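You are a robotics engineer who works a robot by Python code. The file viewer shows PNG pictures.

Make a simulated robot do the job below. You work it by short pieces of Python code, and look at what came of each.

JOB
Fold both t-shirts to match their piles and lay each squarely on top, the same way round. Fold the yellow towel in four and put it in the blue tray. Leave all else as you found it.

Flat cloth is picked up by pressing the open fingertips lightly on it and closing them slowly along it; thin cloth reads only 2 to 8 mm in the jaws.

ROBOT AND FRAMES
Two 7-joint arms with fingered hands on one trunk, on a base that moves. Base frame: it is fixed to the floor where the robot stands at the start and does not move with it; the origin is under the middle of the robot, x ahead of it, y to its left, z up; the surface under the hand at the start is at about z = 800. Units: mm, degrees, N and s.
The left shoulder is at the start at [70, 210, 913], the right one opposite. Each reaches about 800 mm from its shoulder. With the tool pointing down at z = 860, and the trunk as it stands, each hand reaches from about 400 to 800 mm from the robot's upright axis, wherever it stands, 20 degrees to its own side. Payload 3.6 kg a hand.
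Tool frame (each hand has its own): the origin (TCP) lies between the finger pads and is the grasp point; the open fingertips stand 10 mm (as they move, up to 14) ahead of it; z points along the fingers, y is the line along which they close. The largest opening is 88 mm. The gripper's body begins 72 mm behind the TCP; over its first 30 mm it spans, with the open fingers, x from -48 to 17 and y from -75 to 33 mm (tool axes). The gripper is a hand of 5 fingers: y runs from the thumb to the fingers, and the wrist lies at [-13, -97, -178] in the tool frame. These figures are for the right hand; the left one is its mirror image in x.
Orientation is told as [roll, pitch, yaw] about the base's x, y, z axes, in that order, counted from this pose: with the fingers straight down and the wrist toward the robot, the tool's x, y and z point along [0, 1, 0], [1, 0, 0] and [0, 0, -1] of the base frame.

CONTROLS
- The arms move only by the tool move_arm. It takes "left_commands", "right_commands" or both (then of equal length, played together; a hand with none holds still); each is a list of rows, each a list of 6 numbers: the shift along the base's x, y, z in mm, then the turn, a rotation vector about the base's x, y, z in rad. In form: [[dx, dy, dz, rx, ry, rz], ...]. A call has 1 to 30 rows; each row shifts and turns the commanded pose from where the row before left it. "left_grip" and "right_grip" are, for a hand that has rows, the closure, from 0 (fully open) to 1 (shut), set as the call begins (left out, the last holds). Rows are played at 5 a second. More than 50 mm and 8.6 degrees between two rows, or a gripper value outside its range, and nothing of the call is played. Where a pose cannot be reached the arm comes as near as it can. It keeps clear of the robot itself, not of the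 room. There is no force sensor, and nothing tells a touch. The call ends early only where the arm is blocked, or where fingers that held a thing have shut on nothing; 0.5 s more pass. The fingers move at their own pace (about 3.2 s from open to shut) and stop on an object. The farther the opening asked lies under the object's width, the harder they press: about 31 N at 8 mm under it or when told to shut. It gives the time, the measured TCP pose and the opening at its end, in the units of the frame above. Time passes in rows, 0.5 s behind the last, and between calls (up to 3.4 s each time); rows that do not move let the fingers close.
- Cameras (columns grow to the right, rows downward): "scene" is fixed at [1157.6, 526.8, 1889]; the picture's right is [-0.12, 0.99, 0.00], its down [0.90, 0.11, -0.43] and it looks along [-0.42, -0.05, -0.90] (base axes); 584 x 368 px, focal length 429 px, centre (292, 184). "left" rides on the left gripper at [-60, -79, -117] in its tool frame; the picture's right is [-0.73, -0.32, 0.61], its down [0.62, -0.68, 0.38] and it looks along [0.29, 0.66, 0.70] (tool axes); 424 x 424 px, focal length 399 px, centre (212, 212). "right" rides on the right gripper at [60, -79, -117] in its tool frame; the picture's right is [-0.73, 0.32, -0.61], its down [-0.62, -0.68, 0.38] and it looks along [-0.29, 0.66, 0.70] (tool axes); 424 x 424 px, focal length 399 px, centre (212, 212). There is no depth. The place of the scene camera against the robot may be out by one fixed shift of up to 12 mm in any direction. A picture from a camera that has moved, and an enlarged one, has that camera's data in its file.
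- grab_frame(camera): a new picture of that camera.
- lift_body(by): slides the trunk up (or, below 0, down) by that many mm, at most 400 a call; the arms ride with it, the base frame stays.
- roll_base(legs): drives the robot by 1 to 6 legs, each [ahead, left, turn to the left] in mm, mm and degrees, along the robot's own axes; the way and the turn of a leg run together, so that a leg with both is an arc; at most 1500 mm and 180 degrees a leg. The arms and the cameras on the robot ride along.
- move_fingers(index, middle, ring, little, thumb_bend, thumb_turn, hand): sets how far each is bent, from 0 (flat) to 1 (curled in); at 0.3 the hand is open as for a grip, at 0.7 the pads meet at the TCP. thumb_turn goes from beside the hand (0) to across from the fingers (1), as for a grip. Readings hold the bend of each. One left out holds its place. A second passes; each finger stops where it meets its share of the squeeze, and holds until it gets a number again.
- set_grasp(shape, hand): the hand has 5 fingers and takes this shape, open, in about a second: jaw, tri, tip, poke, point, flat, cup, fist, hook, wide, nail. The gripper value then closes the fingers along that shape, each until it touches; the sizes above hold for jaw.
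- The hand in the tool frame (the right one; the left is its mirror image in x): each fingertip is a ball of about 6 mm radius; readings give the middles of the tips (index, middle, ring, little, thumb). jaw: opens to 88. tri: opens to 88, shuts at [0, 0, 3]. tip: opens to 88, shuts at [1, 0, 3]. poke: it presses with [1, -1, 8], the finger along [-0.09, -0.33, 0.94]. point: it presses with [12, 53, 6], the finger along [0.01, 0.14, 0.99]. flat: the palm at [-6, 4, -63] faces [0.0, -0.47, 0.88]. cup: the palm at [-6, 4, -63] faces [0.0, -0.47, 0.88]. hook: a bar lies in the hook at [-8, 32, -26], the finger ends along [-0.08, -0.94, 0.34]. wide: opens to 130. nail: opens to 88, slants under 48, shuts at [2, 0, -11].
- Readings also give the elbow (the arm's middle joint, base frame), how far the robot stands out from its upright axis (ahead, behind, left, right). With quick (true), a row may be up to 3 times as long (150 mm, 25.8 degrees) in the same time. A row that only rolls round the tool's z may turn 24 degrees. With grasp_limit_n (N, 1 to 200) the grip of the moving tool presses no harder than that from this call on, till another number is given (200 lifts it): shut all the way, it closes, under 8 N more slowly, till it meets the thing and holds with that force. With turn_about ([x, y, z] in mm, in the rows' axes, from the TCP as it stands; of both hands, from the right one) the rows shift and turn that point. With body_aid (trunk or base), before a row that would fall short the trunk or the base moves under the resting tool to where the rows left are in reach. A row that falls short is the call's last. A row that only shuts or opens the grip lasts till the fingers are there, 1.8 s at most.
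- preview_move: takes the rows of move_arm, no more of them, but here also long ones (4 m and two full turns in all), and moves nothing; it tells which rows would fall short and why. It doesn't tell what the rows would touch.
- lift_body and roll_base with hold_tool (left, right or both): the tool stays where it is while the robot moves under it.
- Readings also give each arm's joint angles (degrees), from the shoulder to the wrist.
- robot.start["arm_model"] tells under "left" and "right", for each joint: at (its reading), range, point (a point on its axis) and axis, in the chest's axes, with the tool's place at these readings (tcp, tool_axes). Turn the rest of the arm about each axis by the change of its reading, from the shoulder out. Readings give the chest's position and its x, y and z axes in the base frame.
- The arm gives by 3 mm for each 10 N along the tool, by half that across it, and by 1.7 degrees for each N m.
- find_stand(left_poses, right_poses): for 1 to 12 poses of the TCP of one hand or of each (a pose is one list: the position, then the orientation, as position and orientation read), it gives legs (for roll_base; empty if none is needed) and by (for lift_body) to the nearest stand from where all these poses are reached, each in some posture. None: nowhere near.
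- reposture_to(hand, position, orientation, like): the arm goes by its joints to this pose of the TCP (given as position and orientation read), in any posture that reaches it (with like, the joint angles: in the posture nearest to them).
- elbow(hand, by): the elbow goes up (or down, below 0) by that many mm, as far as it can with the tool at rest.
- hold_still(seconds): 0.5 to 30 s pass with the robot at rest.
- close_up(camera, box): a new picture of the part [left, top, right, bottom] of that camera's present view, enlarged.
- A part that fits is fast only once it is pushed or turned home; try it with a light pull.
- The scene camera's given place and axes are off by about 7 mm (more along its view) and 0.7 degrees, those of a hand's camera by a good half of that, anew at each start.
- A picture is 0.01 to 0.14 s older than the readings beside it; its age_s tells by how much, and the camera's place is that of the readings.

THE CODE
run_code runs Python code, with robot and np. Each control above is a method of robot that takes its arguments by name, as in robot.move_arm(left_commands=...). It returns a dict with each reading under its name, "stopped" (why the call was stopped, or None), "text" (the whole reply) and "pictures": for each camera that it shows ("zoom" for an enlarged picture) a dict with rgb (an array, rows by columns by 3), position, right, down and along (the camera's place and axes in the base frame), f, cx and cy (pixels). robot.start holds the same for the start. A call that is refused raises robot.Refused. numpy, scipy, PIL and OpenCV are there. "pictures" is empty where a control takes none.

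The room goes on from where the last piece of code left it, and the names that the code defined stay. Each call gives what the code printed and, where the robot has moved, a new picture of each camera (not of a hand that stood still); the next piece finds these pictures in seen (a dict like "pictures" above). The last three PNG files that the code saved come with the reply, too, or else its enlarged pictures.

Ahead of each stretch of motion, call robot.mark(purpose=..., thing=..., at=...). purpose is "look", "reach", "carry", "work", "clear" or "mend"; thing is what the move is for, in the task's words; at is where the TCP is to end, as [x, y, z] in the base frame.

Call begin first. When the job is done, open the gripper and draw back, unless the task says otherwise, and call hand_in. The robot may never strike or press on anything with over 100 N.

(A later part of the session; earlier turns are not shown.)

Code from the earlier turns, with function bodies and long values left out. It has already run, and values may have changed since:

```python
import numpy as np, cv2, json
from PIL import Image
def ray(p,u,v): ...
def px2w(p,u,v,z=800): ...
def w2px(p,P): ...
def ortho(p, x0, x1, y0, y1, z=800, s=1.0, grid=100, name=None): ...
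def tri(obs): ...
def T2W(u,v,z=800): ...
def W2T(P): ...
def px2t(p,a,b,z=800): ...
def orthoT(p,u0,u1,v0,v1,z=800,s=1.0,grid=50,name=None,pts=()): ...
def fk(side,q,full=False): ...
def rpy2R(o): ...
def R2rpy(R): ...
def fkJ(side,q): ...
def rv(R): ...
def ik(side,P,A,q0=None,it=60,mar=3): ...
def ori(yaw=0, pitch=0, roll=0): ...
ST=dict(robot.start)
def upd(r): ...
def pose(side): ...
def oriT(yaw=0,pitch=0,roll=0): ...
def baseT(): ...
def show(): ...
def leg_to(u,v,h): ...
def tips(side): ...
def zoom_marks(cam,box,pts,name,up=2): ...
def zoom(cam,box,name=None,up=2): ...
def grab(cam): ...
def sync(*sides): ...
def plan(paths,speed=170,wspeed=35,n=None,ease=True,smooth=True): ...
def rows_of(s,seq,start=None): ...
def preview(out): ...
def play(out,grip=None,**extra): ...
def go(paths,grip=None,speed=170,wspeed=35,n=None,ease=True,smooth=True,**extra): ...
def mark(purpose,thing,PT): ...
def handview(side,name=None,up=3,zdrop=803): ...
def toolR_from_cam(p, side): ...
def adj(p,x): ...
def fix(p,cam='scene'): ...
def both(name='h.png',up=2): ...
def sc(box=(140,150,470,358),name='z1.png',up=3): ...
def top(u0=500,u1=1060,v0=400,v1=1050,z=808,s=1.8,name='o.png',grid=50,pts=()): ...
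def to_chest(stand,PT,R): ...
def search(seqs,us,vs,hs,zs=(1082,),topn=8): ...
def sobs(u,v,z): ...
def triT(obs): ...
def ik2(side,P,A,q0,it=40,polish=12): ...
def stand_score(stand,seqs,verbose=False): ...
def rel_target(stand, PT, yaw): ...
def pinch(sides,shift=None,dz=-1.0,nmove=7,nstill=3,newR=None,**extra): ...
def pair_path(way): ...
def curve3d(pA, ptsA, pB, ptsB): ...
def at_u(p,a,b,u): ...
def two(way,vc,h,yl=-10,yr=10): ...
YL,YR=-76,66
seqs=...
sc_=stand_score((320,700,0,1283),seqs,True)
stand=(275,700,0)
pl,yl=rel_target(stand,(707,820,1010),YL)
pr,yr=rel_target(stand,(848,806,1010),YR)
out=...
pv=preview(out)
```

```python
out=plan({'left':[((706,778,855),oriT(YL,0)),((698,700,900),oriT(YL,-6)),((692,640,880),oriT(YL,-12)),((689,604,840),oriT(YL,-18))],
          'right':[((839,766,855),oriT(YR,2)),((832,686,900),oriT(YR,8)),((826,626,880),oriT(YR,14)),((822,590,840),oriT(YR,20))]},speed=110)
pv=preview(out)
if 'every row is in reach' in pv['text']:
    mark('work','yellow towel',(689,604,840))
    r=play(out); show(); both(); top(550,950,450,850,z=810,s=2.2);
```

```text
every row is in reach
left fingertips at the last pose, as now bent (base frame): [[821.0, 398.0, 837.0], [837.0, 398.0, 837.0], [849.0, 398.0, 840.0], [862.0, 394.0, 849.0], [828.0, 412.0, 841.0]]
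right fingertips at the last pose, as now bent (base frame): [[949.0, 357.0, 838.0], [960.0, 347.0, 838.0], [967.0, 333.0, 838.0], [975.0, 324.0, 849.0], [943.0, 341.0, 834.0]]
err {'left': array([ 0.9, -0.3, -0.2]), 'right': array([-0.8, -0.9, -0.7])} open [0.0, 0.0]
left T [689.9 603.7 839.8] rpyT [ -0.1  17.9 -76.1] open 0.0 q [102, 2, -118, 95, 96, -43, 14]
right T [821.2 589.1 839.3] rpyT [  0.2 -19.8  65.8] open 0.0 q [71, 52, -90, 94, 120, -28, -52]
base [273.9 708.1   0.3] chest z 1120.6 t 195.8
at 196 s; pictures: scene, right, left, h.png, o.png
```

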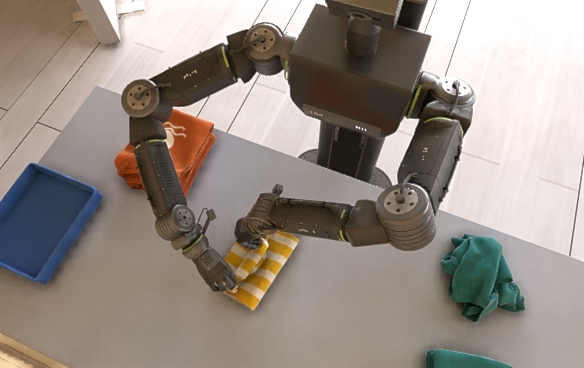

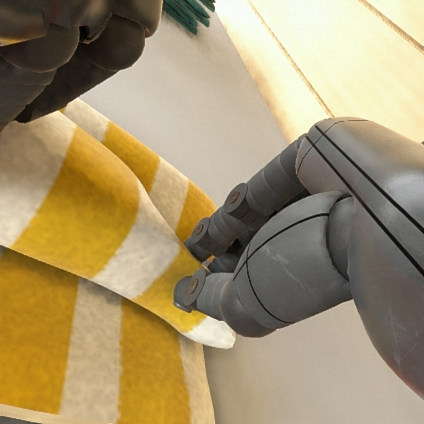

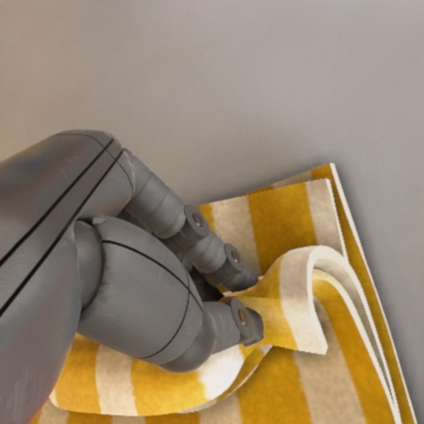

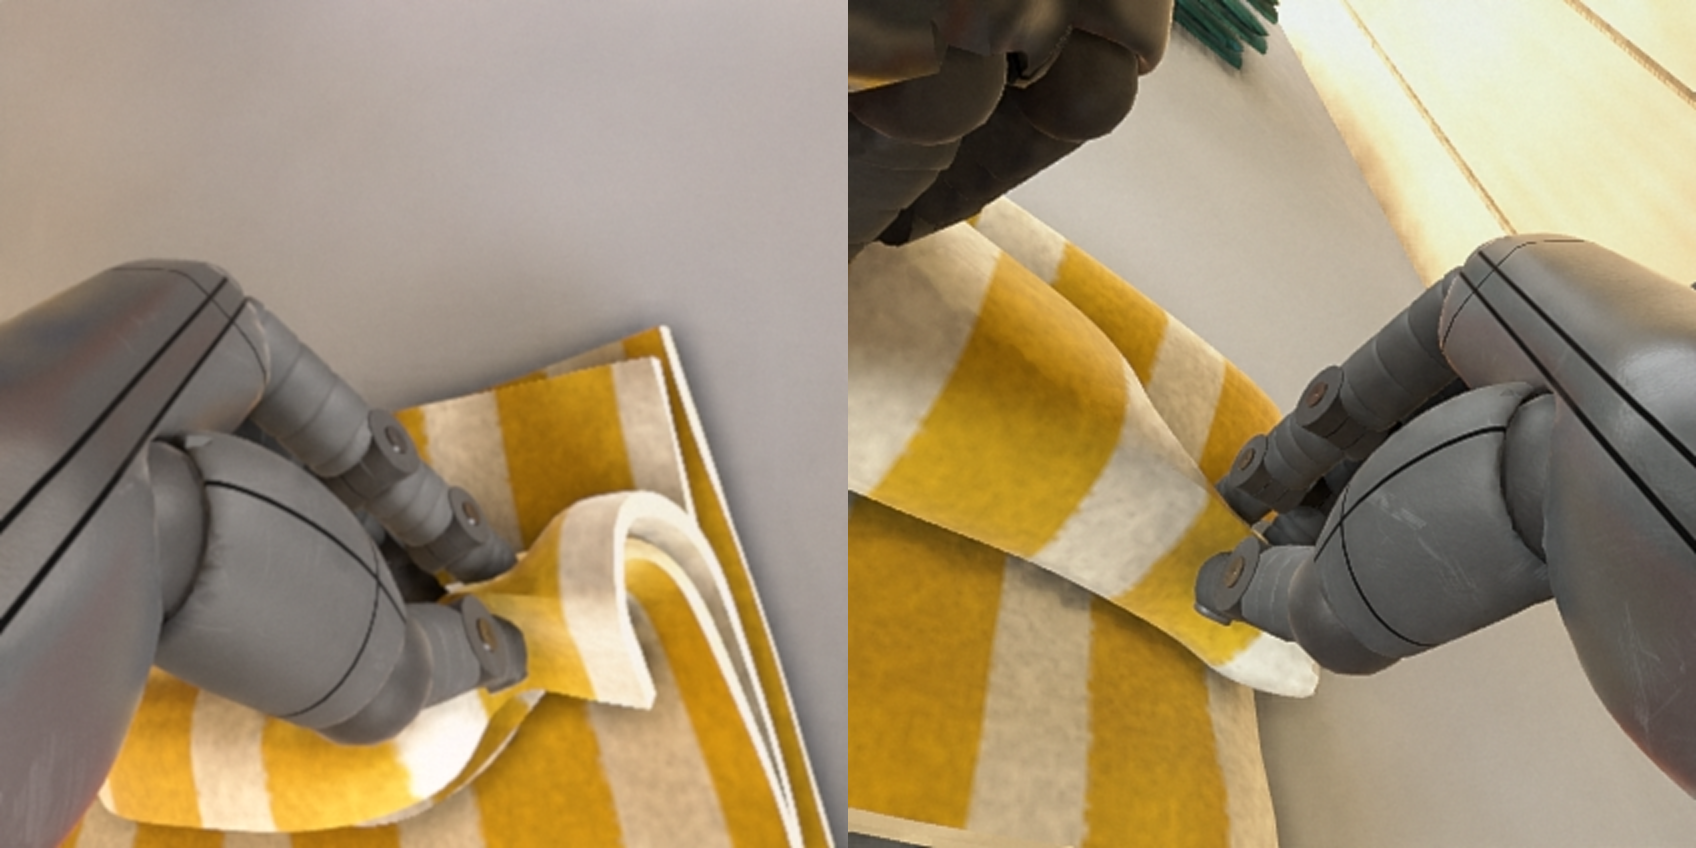

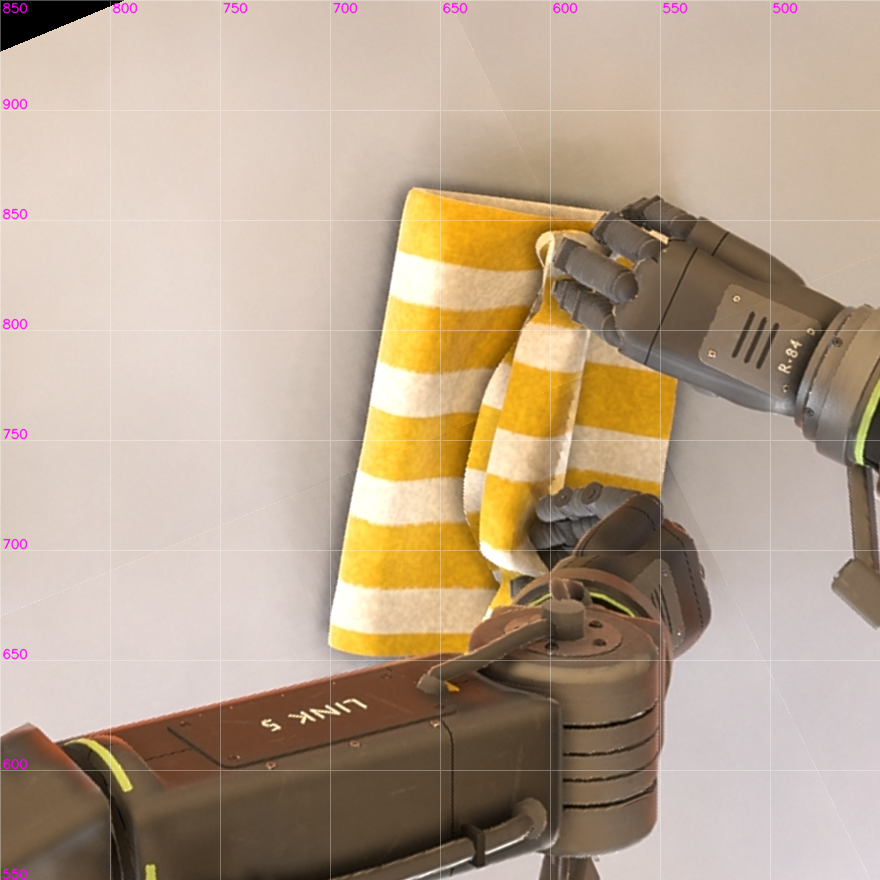

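```python
r=go({'left':[((690,606,842),oriT(YL,-18))],'right':[((826,612,848),oriT(YR,20))]},speed=50)
top(550,950,450,850,z=810,s=2.2,name='o1.png');
mark('clear','yellow towel',(686,570,890))
r=go({'left':[((689,594,846),oriT(YL,-14)),((686,570,885),oriT(YL,-5))],'right':[((825,600,850),oriT(YR,16)),((823,570,890),oriT(YR,5))]},grip={'left':0.6,'right':0.6},speed=35,wspeed=15); show()
both(); top(550,950,450,850,z=812,s=2.2);
```

```text
err {'left': array([ 0.2,  0.4, -0.3]), 'right': array([-1. , -1.2, -0.9])} open [0.0, 0.0]
err {'left': array([ 0.2,  0.3, -0.4]), 'right': array([-0.6, -0.5, -1.1])} open [36.4, 36.4]
left T [686.2 570.3 884.6] rpyT [  0.2   5.3 -76.1] open 36.4 q [106, 5, -115, 101, 89, -34, 22]
right T [822.4 569.5 888.9] rpyT [-0.1 -5.  65.9] open 36.4 q [89, 51, -100, 96, 108, -41, -31]
base [273.9 708.1   0.3] chest z 1119.9 t 199.4
at 199 s; pictures: scene, right, left, o1.png, h.png, o.png
```

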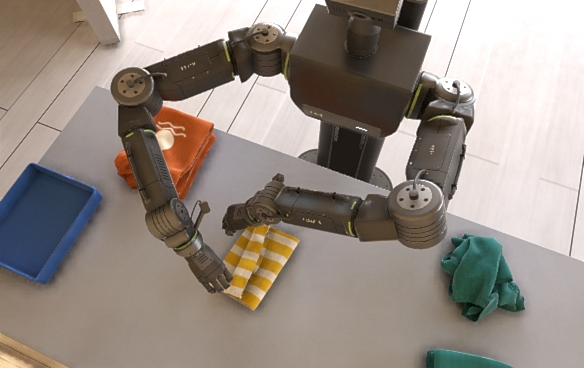

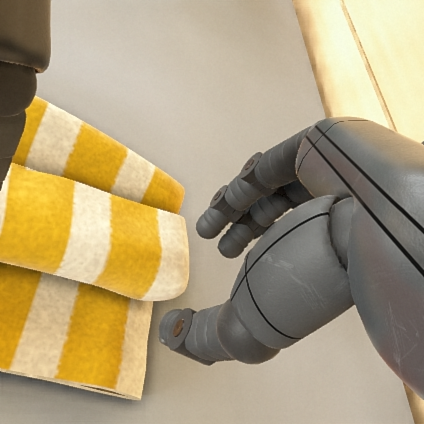

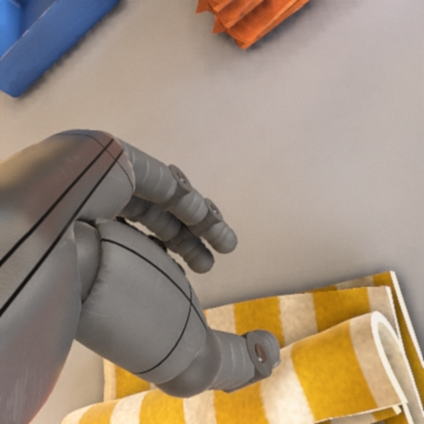

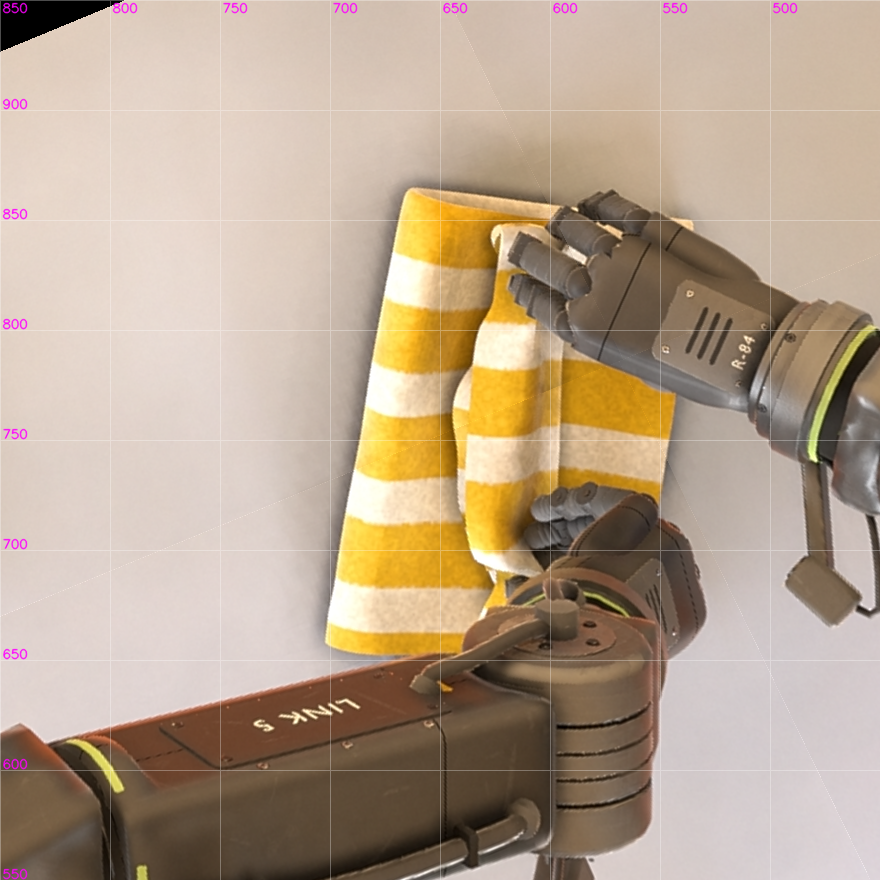

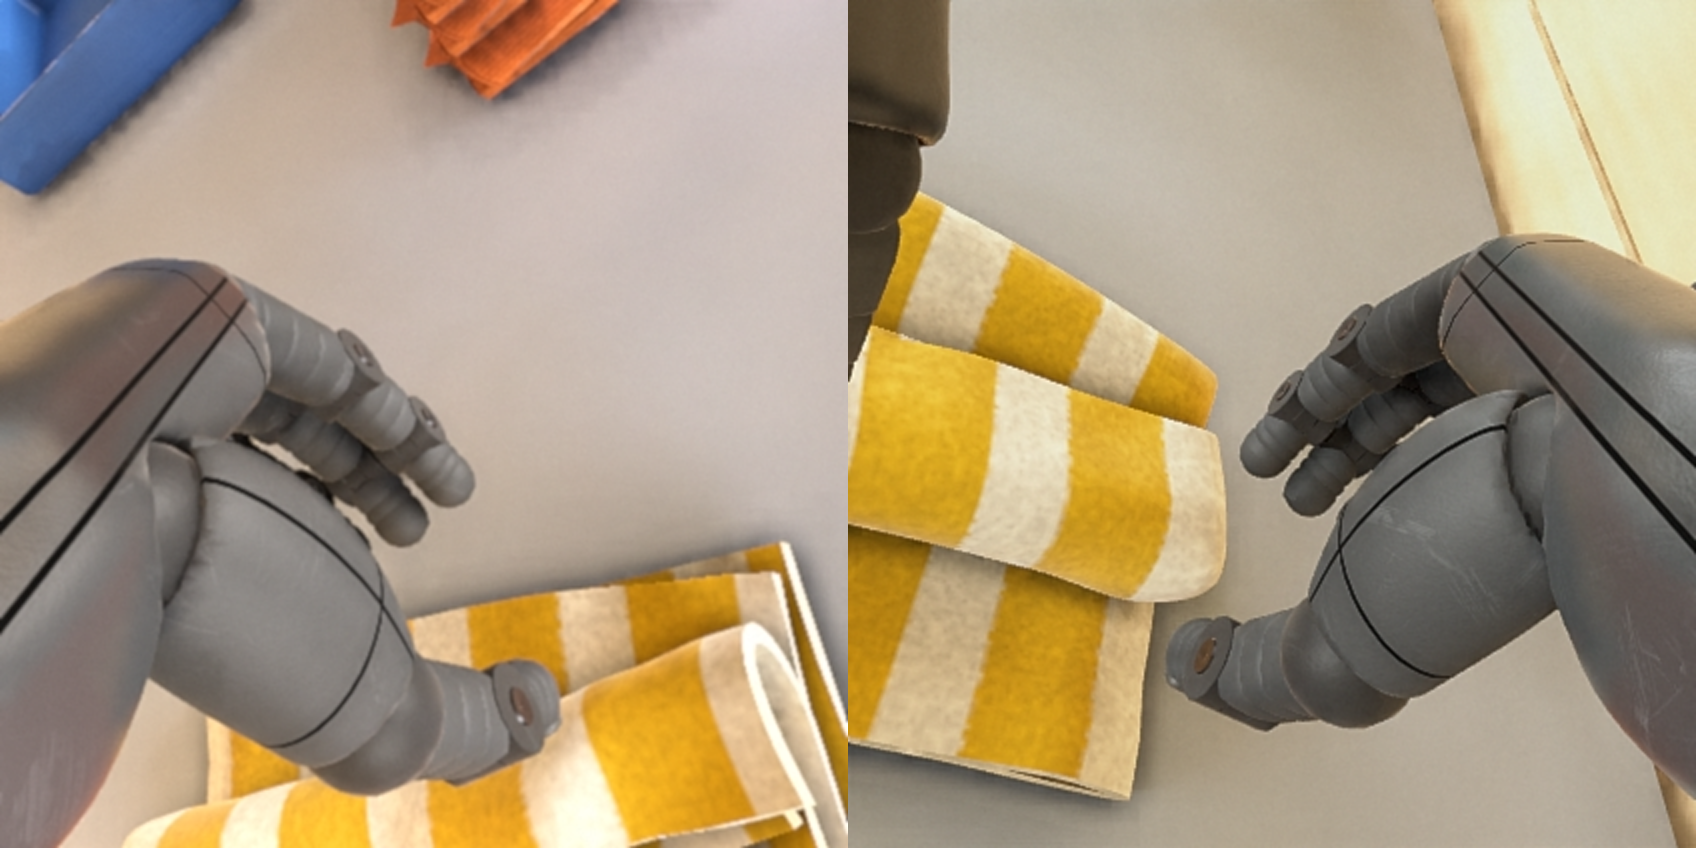

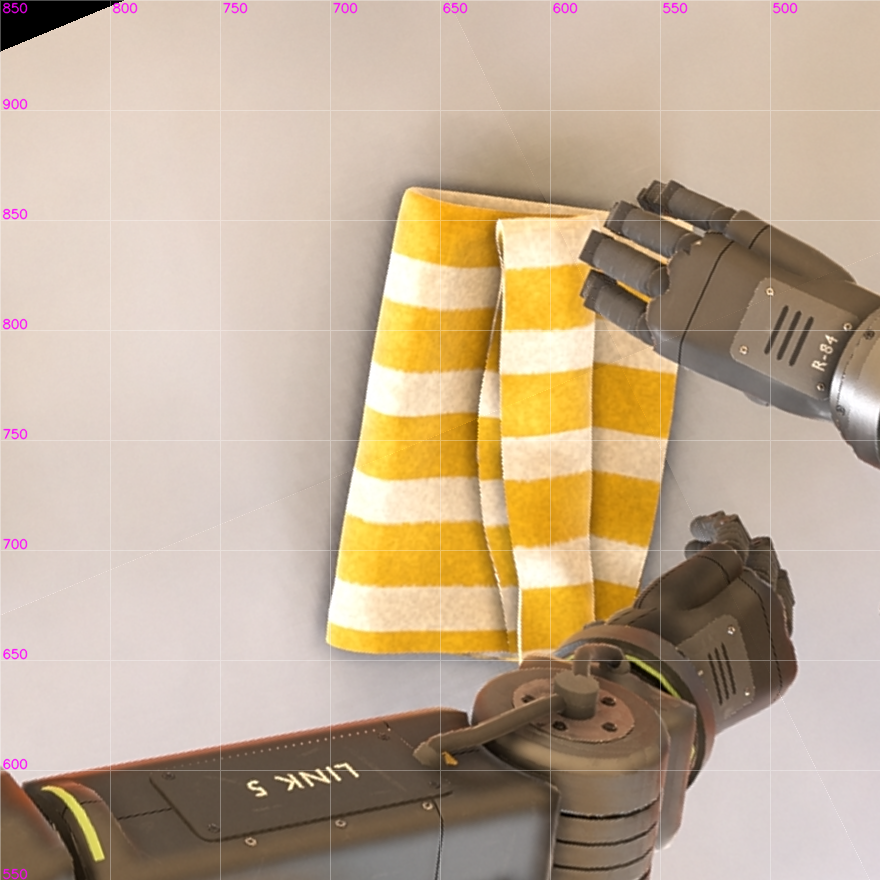

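```python
mark('work','yellow towel',(688,530,850))
out=plan({'left':[((694,640,872),oriT(YL,0)),((696,655,850),oriT(YL,0)),((696,652,826),oriT(YL,0))],
          'right':[((822,630,874),oriT(YR,0)),((823,645,850),oriT(YR,0)),((823,642,826),oriT(YR,0))]},speed=70)
r=play(out,grip={'left':0.88,'right':0.88})
r=go({'left':[((693,610,825),oriT(YL,0)),((690,560,825),oriT(YL,0)),((688,535,850),oriT(YL,0))],'right':[((820,600,825),oriT(YR,0)),((817,545,825),oriT(YR,0)),((815,520,850),oriT(YR,0))]},speed=80); show()
both(); top(550,950,450,850,z=812,s=2.2);
```

```text
err {'left': array([ 0.4, -0.4,  0.2]), 'right': array([-0.2,  0.1, -0.1])} open [11.6, 8.0]
err {'left': array([ 0.7, -0.1, -0.2]), 'right': array([ 0. , -0.6, -1. ])} open [11.6, 9.6]
left T [688.7 534.9 849.8] rpyT [ -0.    0.1 -76. ] open 11.6 q [95, 2, -112, 96, 76, -34, 27]
right T [815.  519.4 849. ] rpyT [ 0.  -0.3 66. ] open 9.6 q [86, 54, -101, 94, 109, -44, -38]
base [273.9 708.1   0.3] chest z 1120.6 t 206.3
at 206 s; pictures: scene, right, left, h.png, o.png
```

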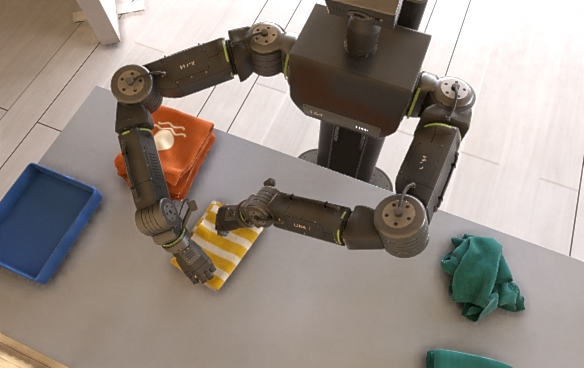

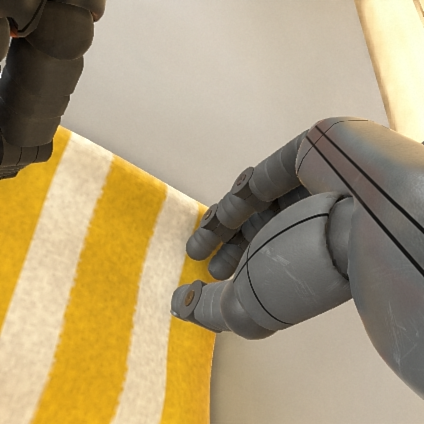

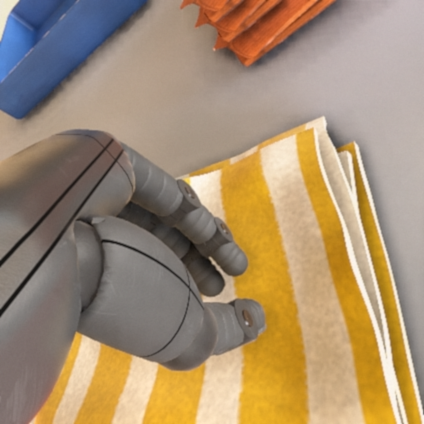

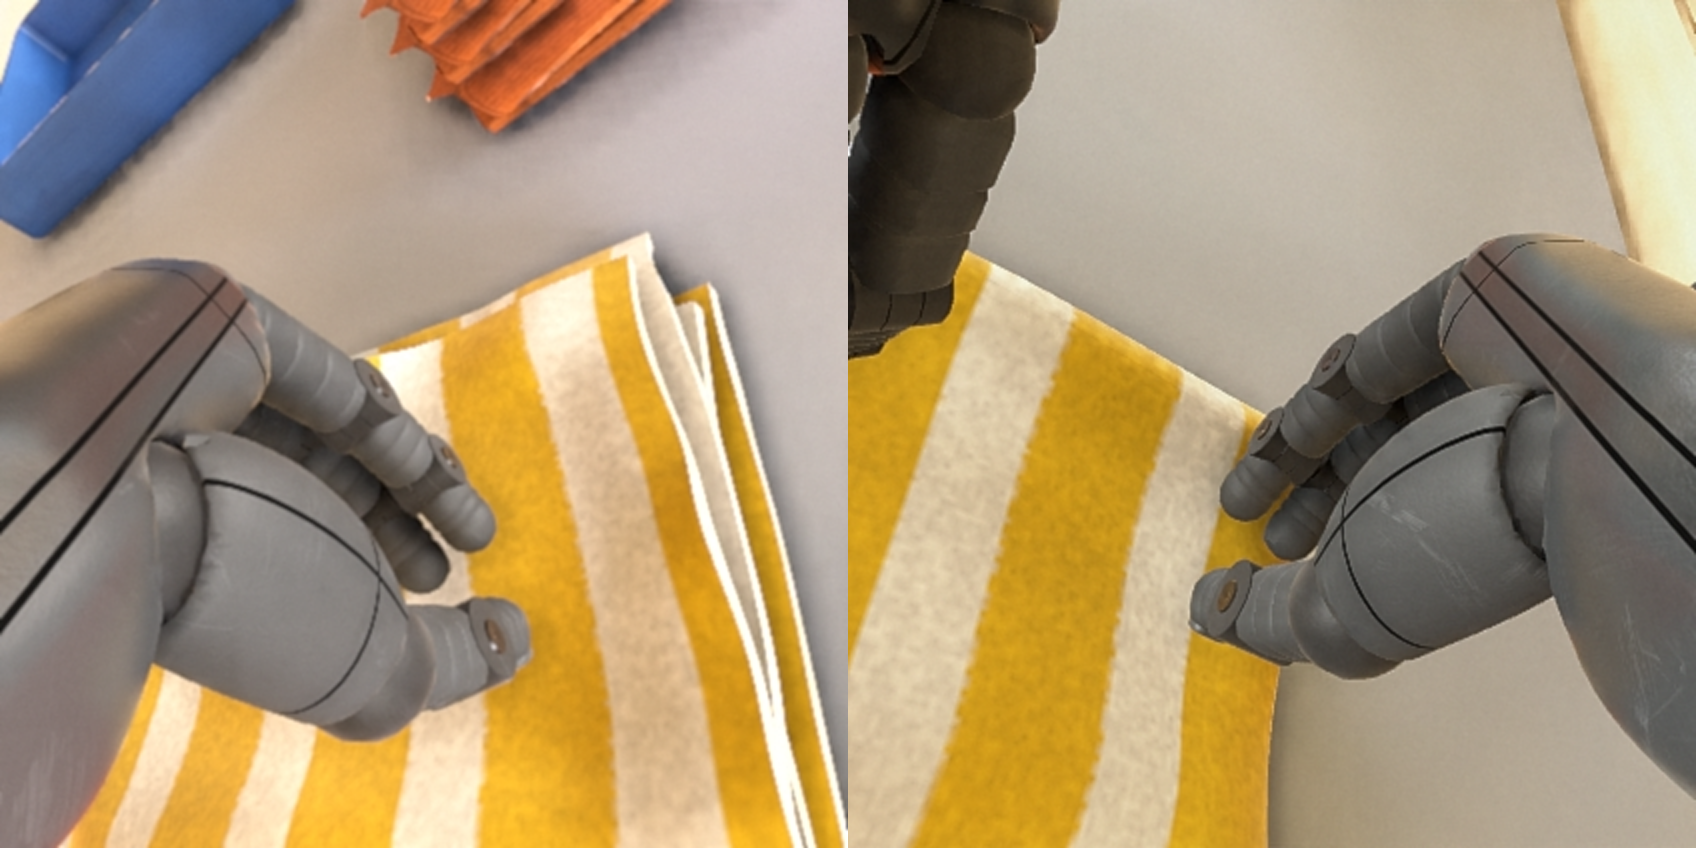

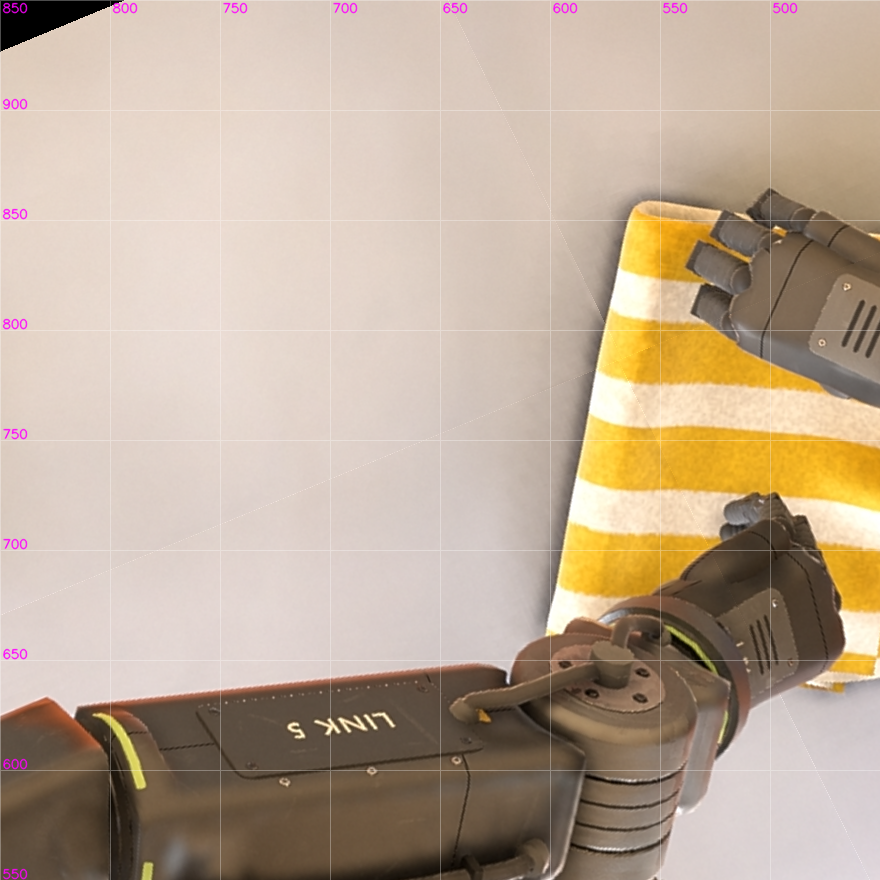

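```python
out=plan({'left':[((700,640,930),oriT(-55)),((760,900,1000),oriT(-10))],'right':[((825,505,880),oriT(40)),((830,492,870),oriT(-6,-3))]},speed=200,wspeed=38)
pv=preview(out)
if 'every row is in reach' in pv['text']:
    mark('reach','yellow towel',(828,492,812))
    r=play(out,grip={'left':0.5,'right':0.42}); show()
    Rp,b=handview('right','r.png',up=2,zdrop=810); top(550,950,350,700,z=812,s=2.2);
    zt=zoom('scene',[0,150,130,300]); orthoT(zt,700,1050,-100,220,z=852,s=2.5,grid=20,name='o1.png');
```

```text
every row is in reach
left fingertips at the last pose, as now bent (base frame): [[982.0, 654.0, 997.0], [987.0, 668.0, 997.0], [994.0, 680.0, 1000.0], [1000.0, 690.0, 1010.0], [963.0, 669.0, 998.0]]
right fingertips at the last pose, as now bent (base frame): [[943.0, 252.0, 866.0], [937.0, 239.0, 865.0], [933.0, 226.0, 869.0], [930.0, 213.0, 879.0], [918.0, 256.0, 867.0]]
err {'left': array([ 1.1, -0.1, -0.7]), 'right': array([-0.7, -0.7, -0.8])} open [43.8, 49.0]
left T [761.1 899.9 999.3] rpyT [  0.2   0.2 -10.1] open 43.8 q [120, 60, -113, 125, 72, -63, 60]
right T [829.3 491.3 869.2] rpyT [-0.1  2.9 -6. ] open 49.0 q [95, 52, -109, 108, 54, -62, 75]
base [273.9 708.1   0.3] chest z 1119.7 t 210.0
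at 210 s; pictures: scene, right, left, r.png, o.png, o1.png
```

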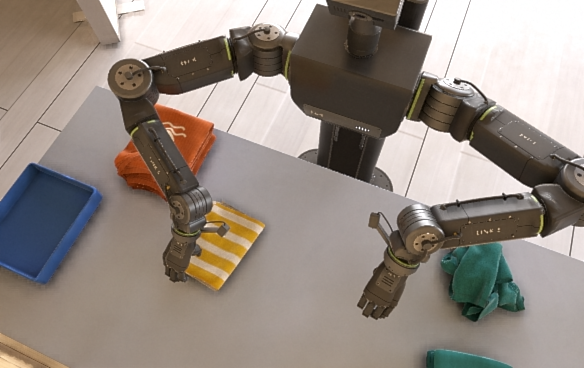

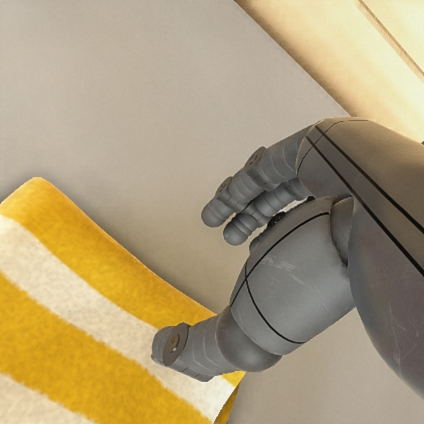

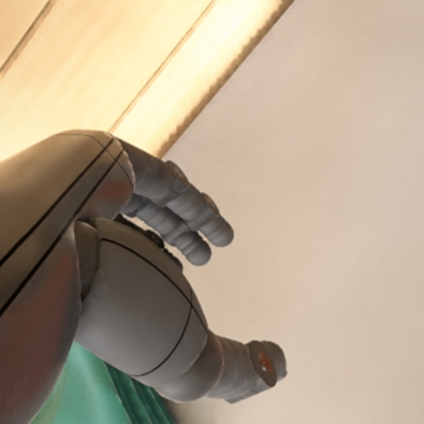

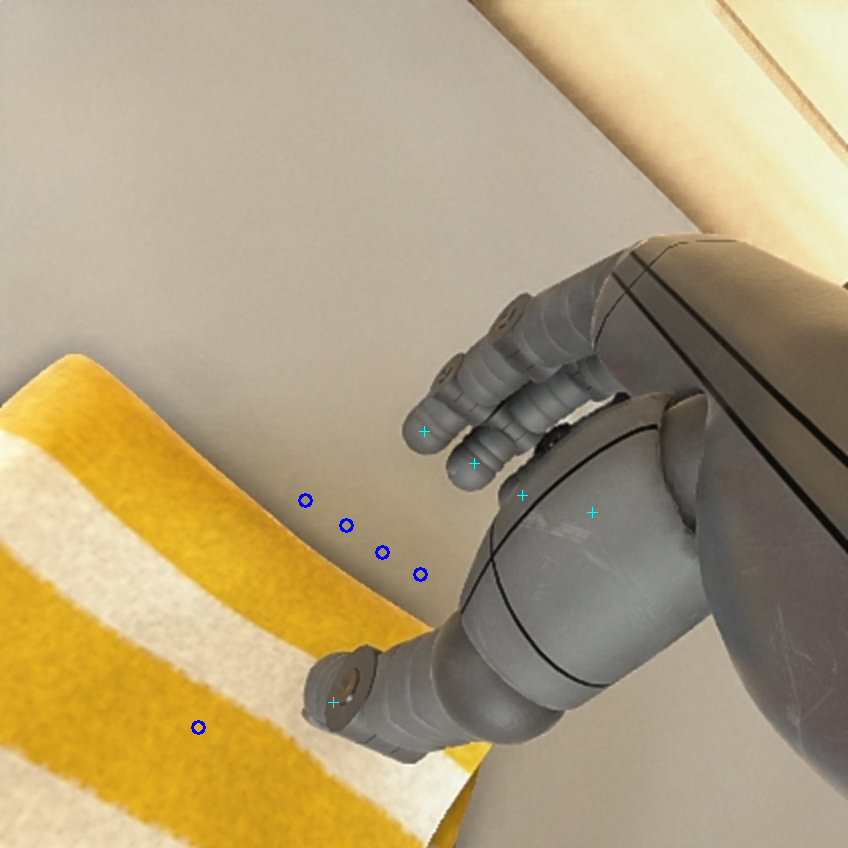

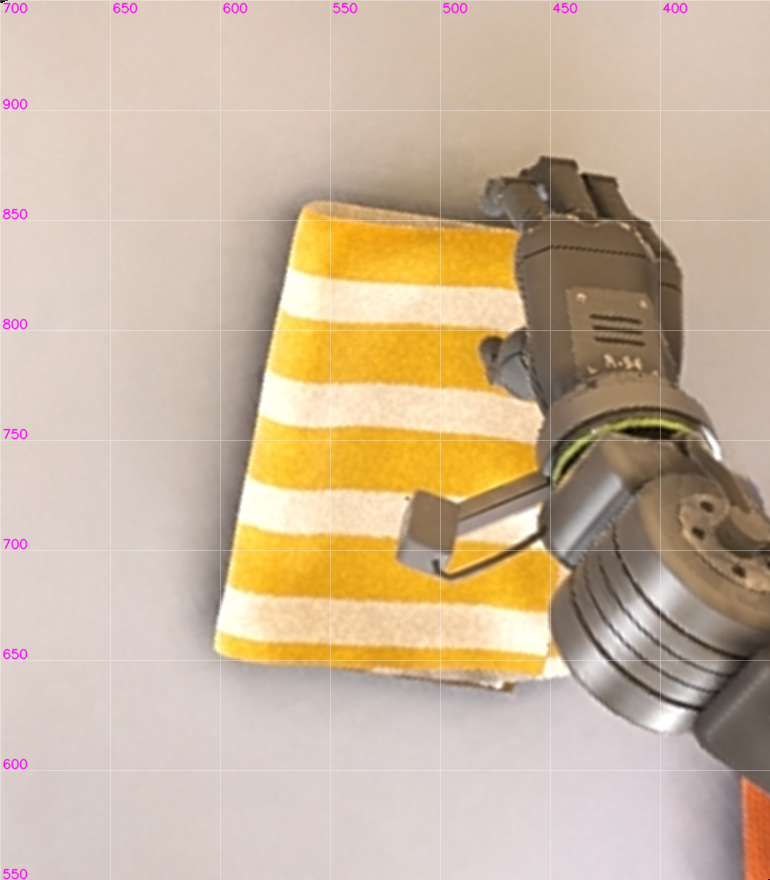

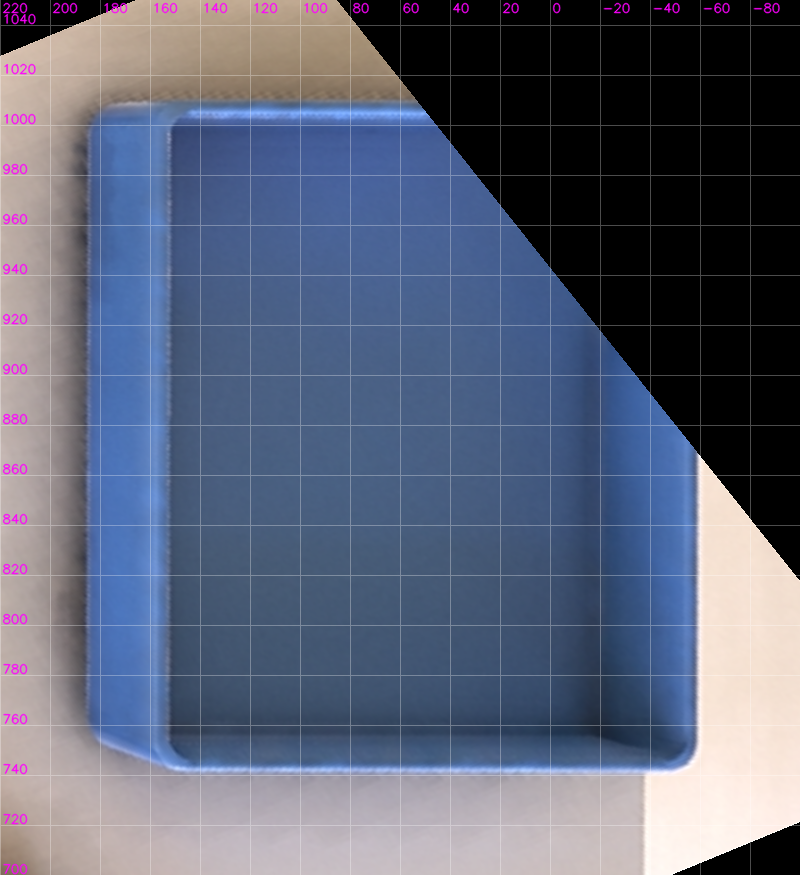

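```python
YR=-6
r=go({'right':[((812,498,832),oriT(YR,0)),((812,498,814),oriT(YR,0))]},speed=60)
print(W2T(tips('right')).round(1))
mark('carry','yellow towel',(780,501,880))
r=pinch(['right'],{'right':-12},dz=-0.5,nmove=9,nstill=3,grasp_limit_n=22)
print(ST['right_fingertips']); Image.fromarray(grab('right')['rgb']).resize((848,848)).save('r0.png')
r=go({'right':[((780,501,880),oriT(YR,0))]},speed=70); show()
Image.fromarray(grab('right')['rgb']).resize((848,848)).save('r.png'); zoom('scene',[130,170,300,310],'z1.png',up=2);
```

```text
err {'right': array([-0.2, -0.5,  4. ])} open [50.8]
[[842.8 499.1 814.8]
 [841.1 485.1 815.1]
 [841.4 471.8 818. ]
 [841.6 458.3 827.3]
 [781.1 499.7 815.2]]
err {'right': array([ 1.3, -0.4,  4.9])} open [3.6]
[[4.7, 6.1, 4.2], [-7.8, 6.6, 4.0], [-24.7, 1.8, 1.1], [-35.5, 1.4, -10.2], [-1.3, -18.6, 2.1]]
err {'right': array([-0.3, -0.8, -0.6])} open [1.2]
left T [760.9 900.  999.8] rpyT [  0.2   0.2 -10.1] open 43.8 q [120, 60, -113, 125, 72, -63, 60]
right T [779.7 500.2 879.4] rpyT [-0.1 -0.2 -6.1] open 1.2 q [96, 58, -110, 123, 47, -68, 84]
base [273.9 708.1   0.3] chest z 1119.5 t 216.6
at 217 s; pictures: scene, right, r0.png, r.png, z1.png
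```

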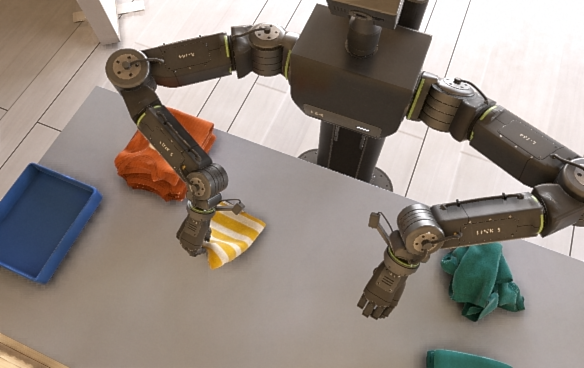

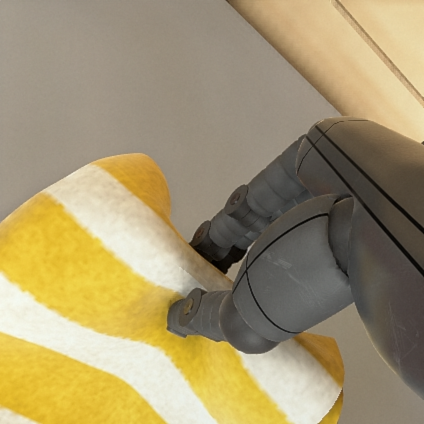

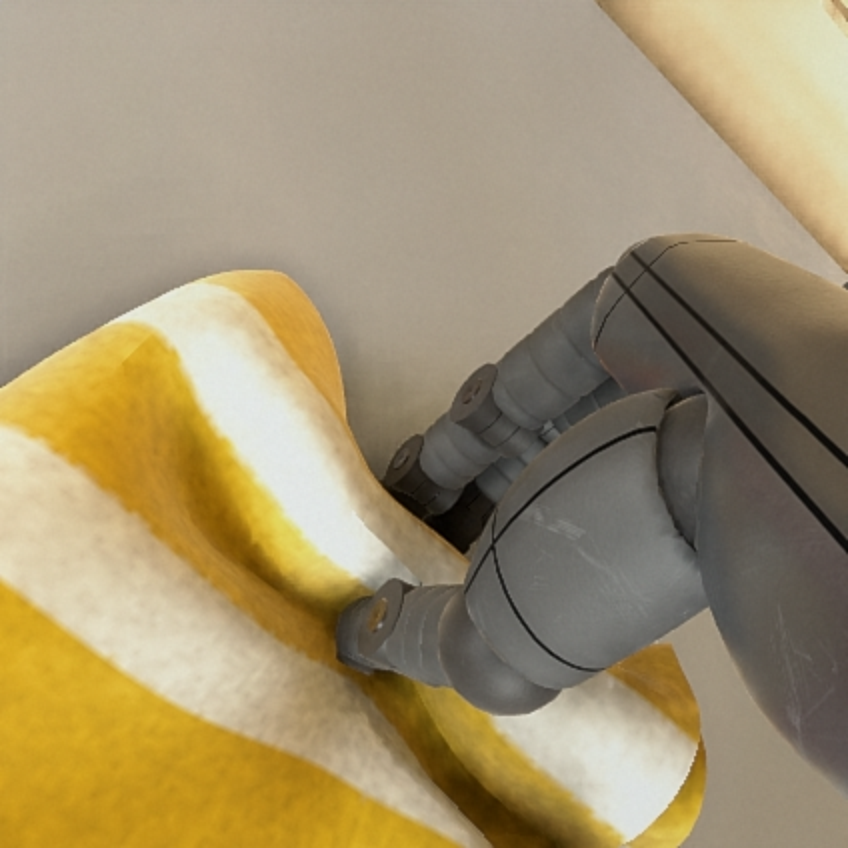

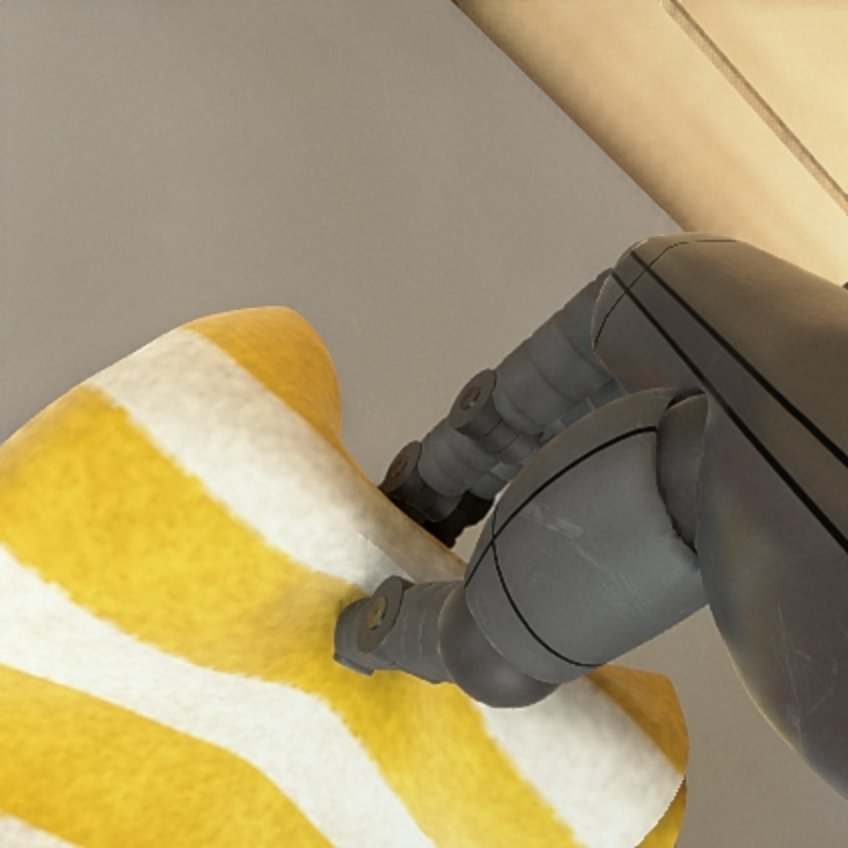

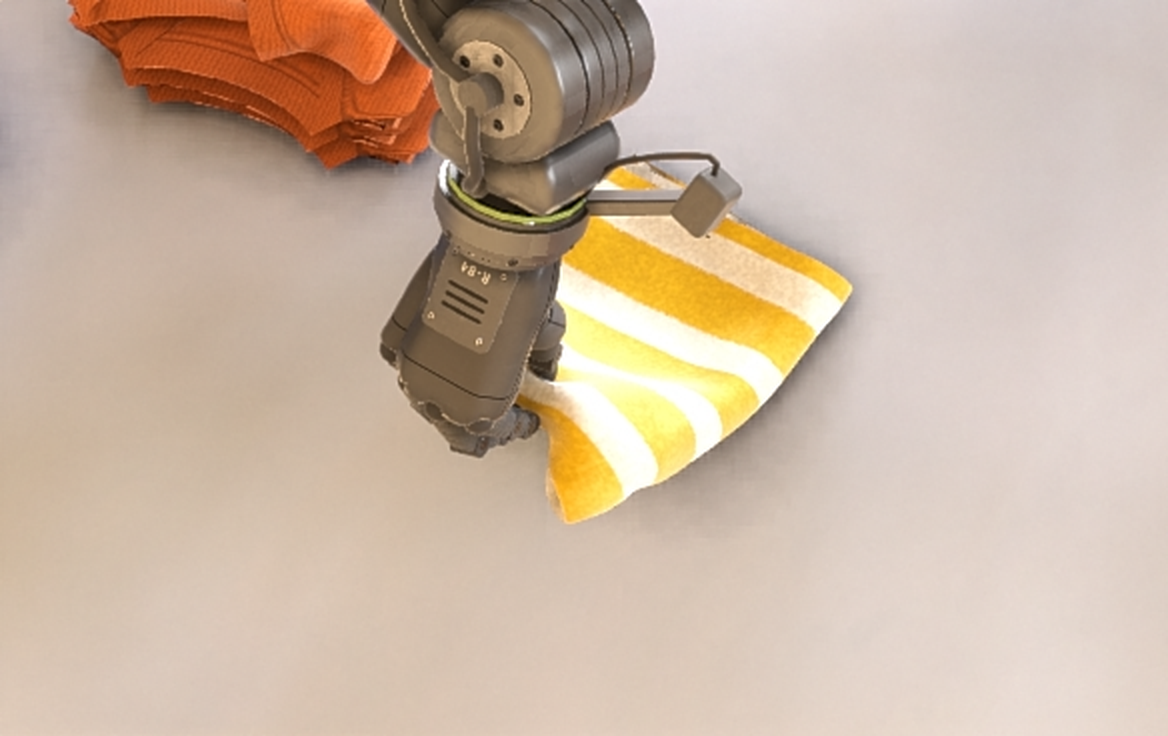

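```python
stand=(274,365,0)
pr,yr=rel_target(stand,(815,55,1060),1); print(pr,yr)
out=plan({'right':[((765,495,980),oriT(-4)),(pr,oriT(yr))]},speed=150)
pv=preview(out)
if 'every row is in reach' in pv['text']:
    mark('carry','yellow towel',(815,55,1060))
    r=play(out)
    r=upd(robot.roll_base(legs=[leg_to(*stand)])); sync(); show()
    Image.fromarray(grab('right')['rgb']).resize((848,848)).save('r.png'); zoom('scene',[0,100,220,300],'z1.png',up=2);
```

```text
(np.float64(816.5581594184796), np.float64(400.8966469241339), 1060) 1.3000000000000007
every row is in reach
right fingertips at the last pose, as now bent (base frame): [[899.0, 171.0, 1055.0], [897.0, 162.0, 1055.0], [890.0, 145.0, 1059.0], [886.0, 132.0, 1069.0], [875.0, 171.0, 1056.0]]
err {'right': array([-0.1, -1.1, -0.8])} open [1.2]
left T [ 762.3  556.7 1000.1] rpyT [  0.3   0.2 -10.2] open 43.8 q [120, 60, -113, 125, 72, -63, 60]
right T [ 817.5   56.9 1058.8] rpyT [-0.1 -0.1  1.3] open 1.2 q [116, 68, -101, 107, 80, -71, 40]
base [274.2 365.3   0.1] chest z 1120.5 t 222.3
at 223 s; pictures: scene, right, left, r.png, z1.png
```

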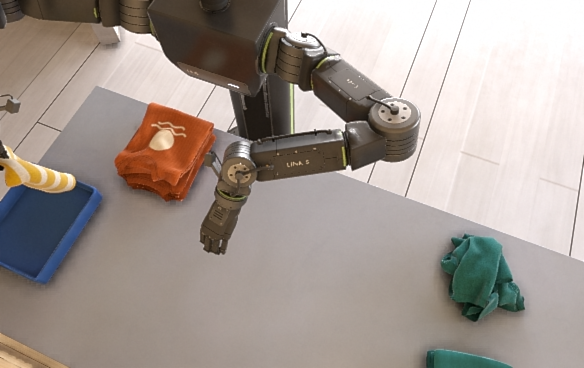

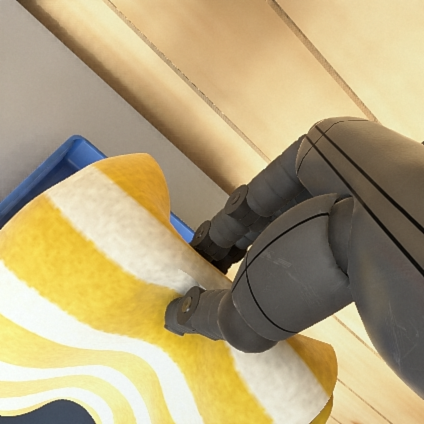

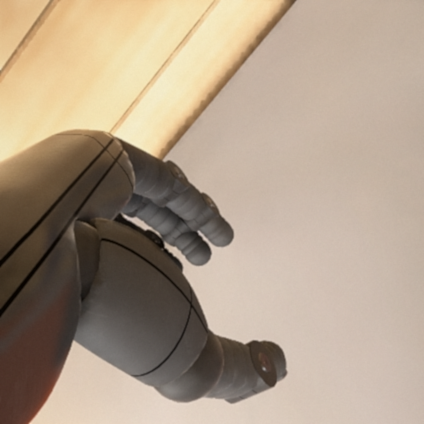

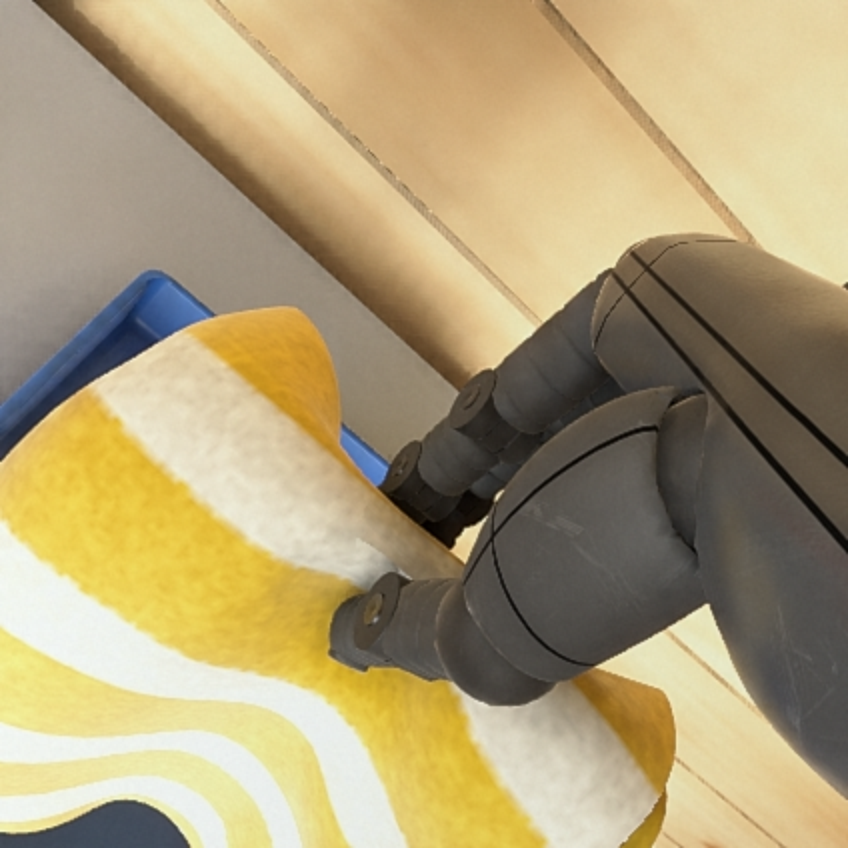

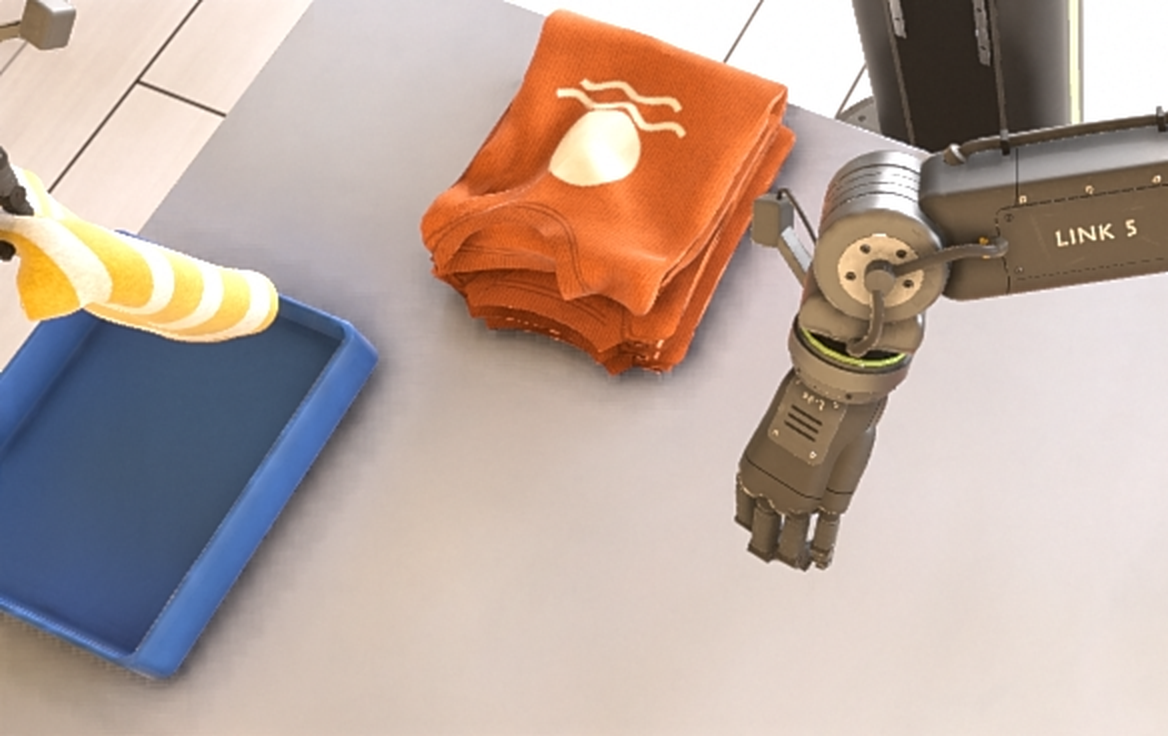

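```python
z=zoom('scene',[0,100,220,300])
for zz in (890,910): print(px2t(z,275/2,305/2,zz))
R=grab('right'); print([px2t(R,a/2,b/2,900) for a,b in [(0,833),(125,800),(190,847)]])
out=plan({'right':[((830,48,985),oriT(1)),((848,49,950),oriT(1)),((895,51,895),oriT(1)),((922,52,836),oriT(1))]},speed=100)
pv=preview(out)
if 'every row is in reach' in pv['text']:
    mark('carry','yellow towel',(922,52,836))
    r=play(out); show()
    Image.fromarray(grab('right')['rgb']).resize((848,848)).save('r.png'); zoom('scene',[0,140,160,300],'z1.png',up=2);
```

```text
[758.6 117.3 890. ]
[763.1 131.3 910. ]
[array([764.6,  62.5, 900. ]), array([788.2,  35.6, 900. ]), array([786.5,   8.7, 900. ])]
every row is in reach
right fingertips at the last pose, as now bent (base frame): [[909.0, -192.0, 833.0], [905.0, -201.0, 833.0], [898.0, -218.0, 837.0], [894.0, -230.0, 847.0], [884.0, -190.0, 834.0]]
err {'right': array([-0.7,  1. ,  3.1])} open [1.2]
left T [ 761.6  557.8 1000.2] rpyT [  0.2   0.2 -10.2] open 43.8 q [120, 60, -113, 125, 72, -63, 60]
right T [921.3  53.  839.1] rpyT [-0.1  0.1  0.8] open 1.2 q [90, 50, -110, 79, 69, -40, 42]
base [274.2 365.3   0.1] chest z 1120.4 t 226.6
at 227 s; pictures: scene, right, r.png, z1.png
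```

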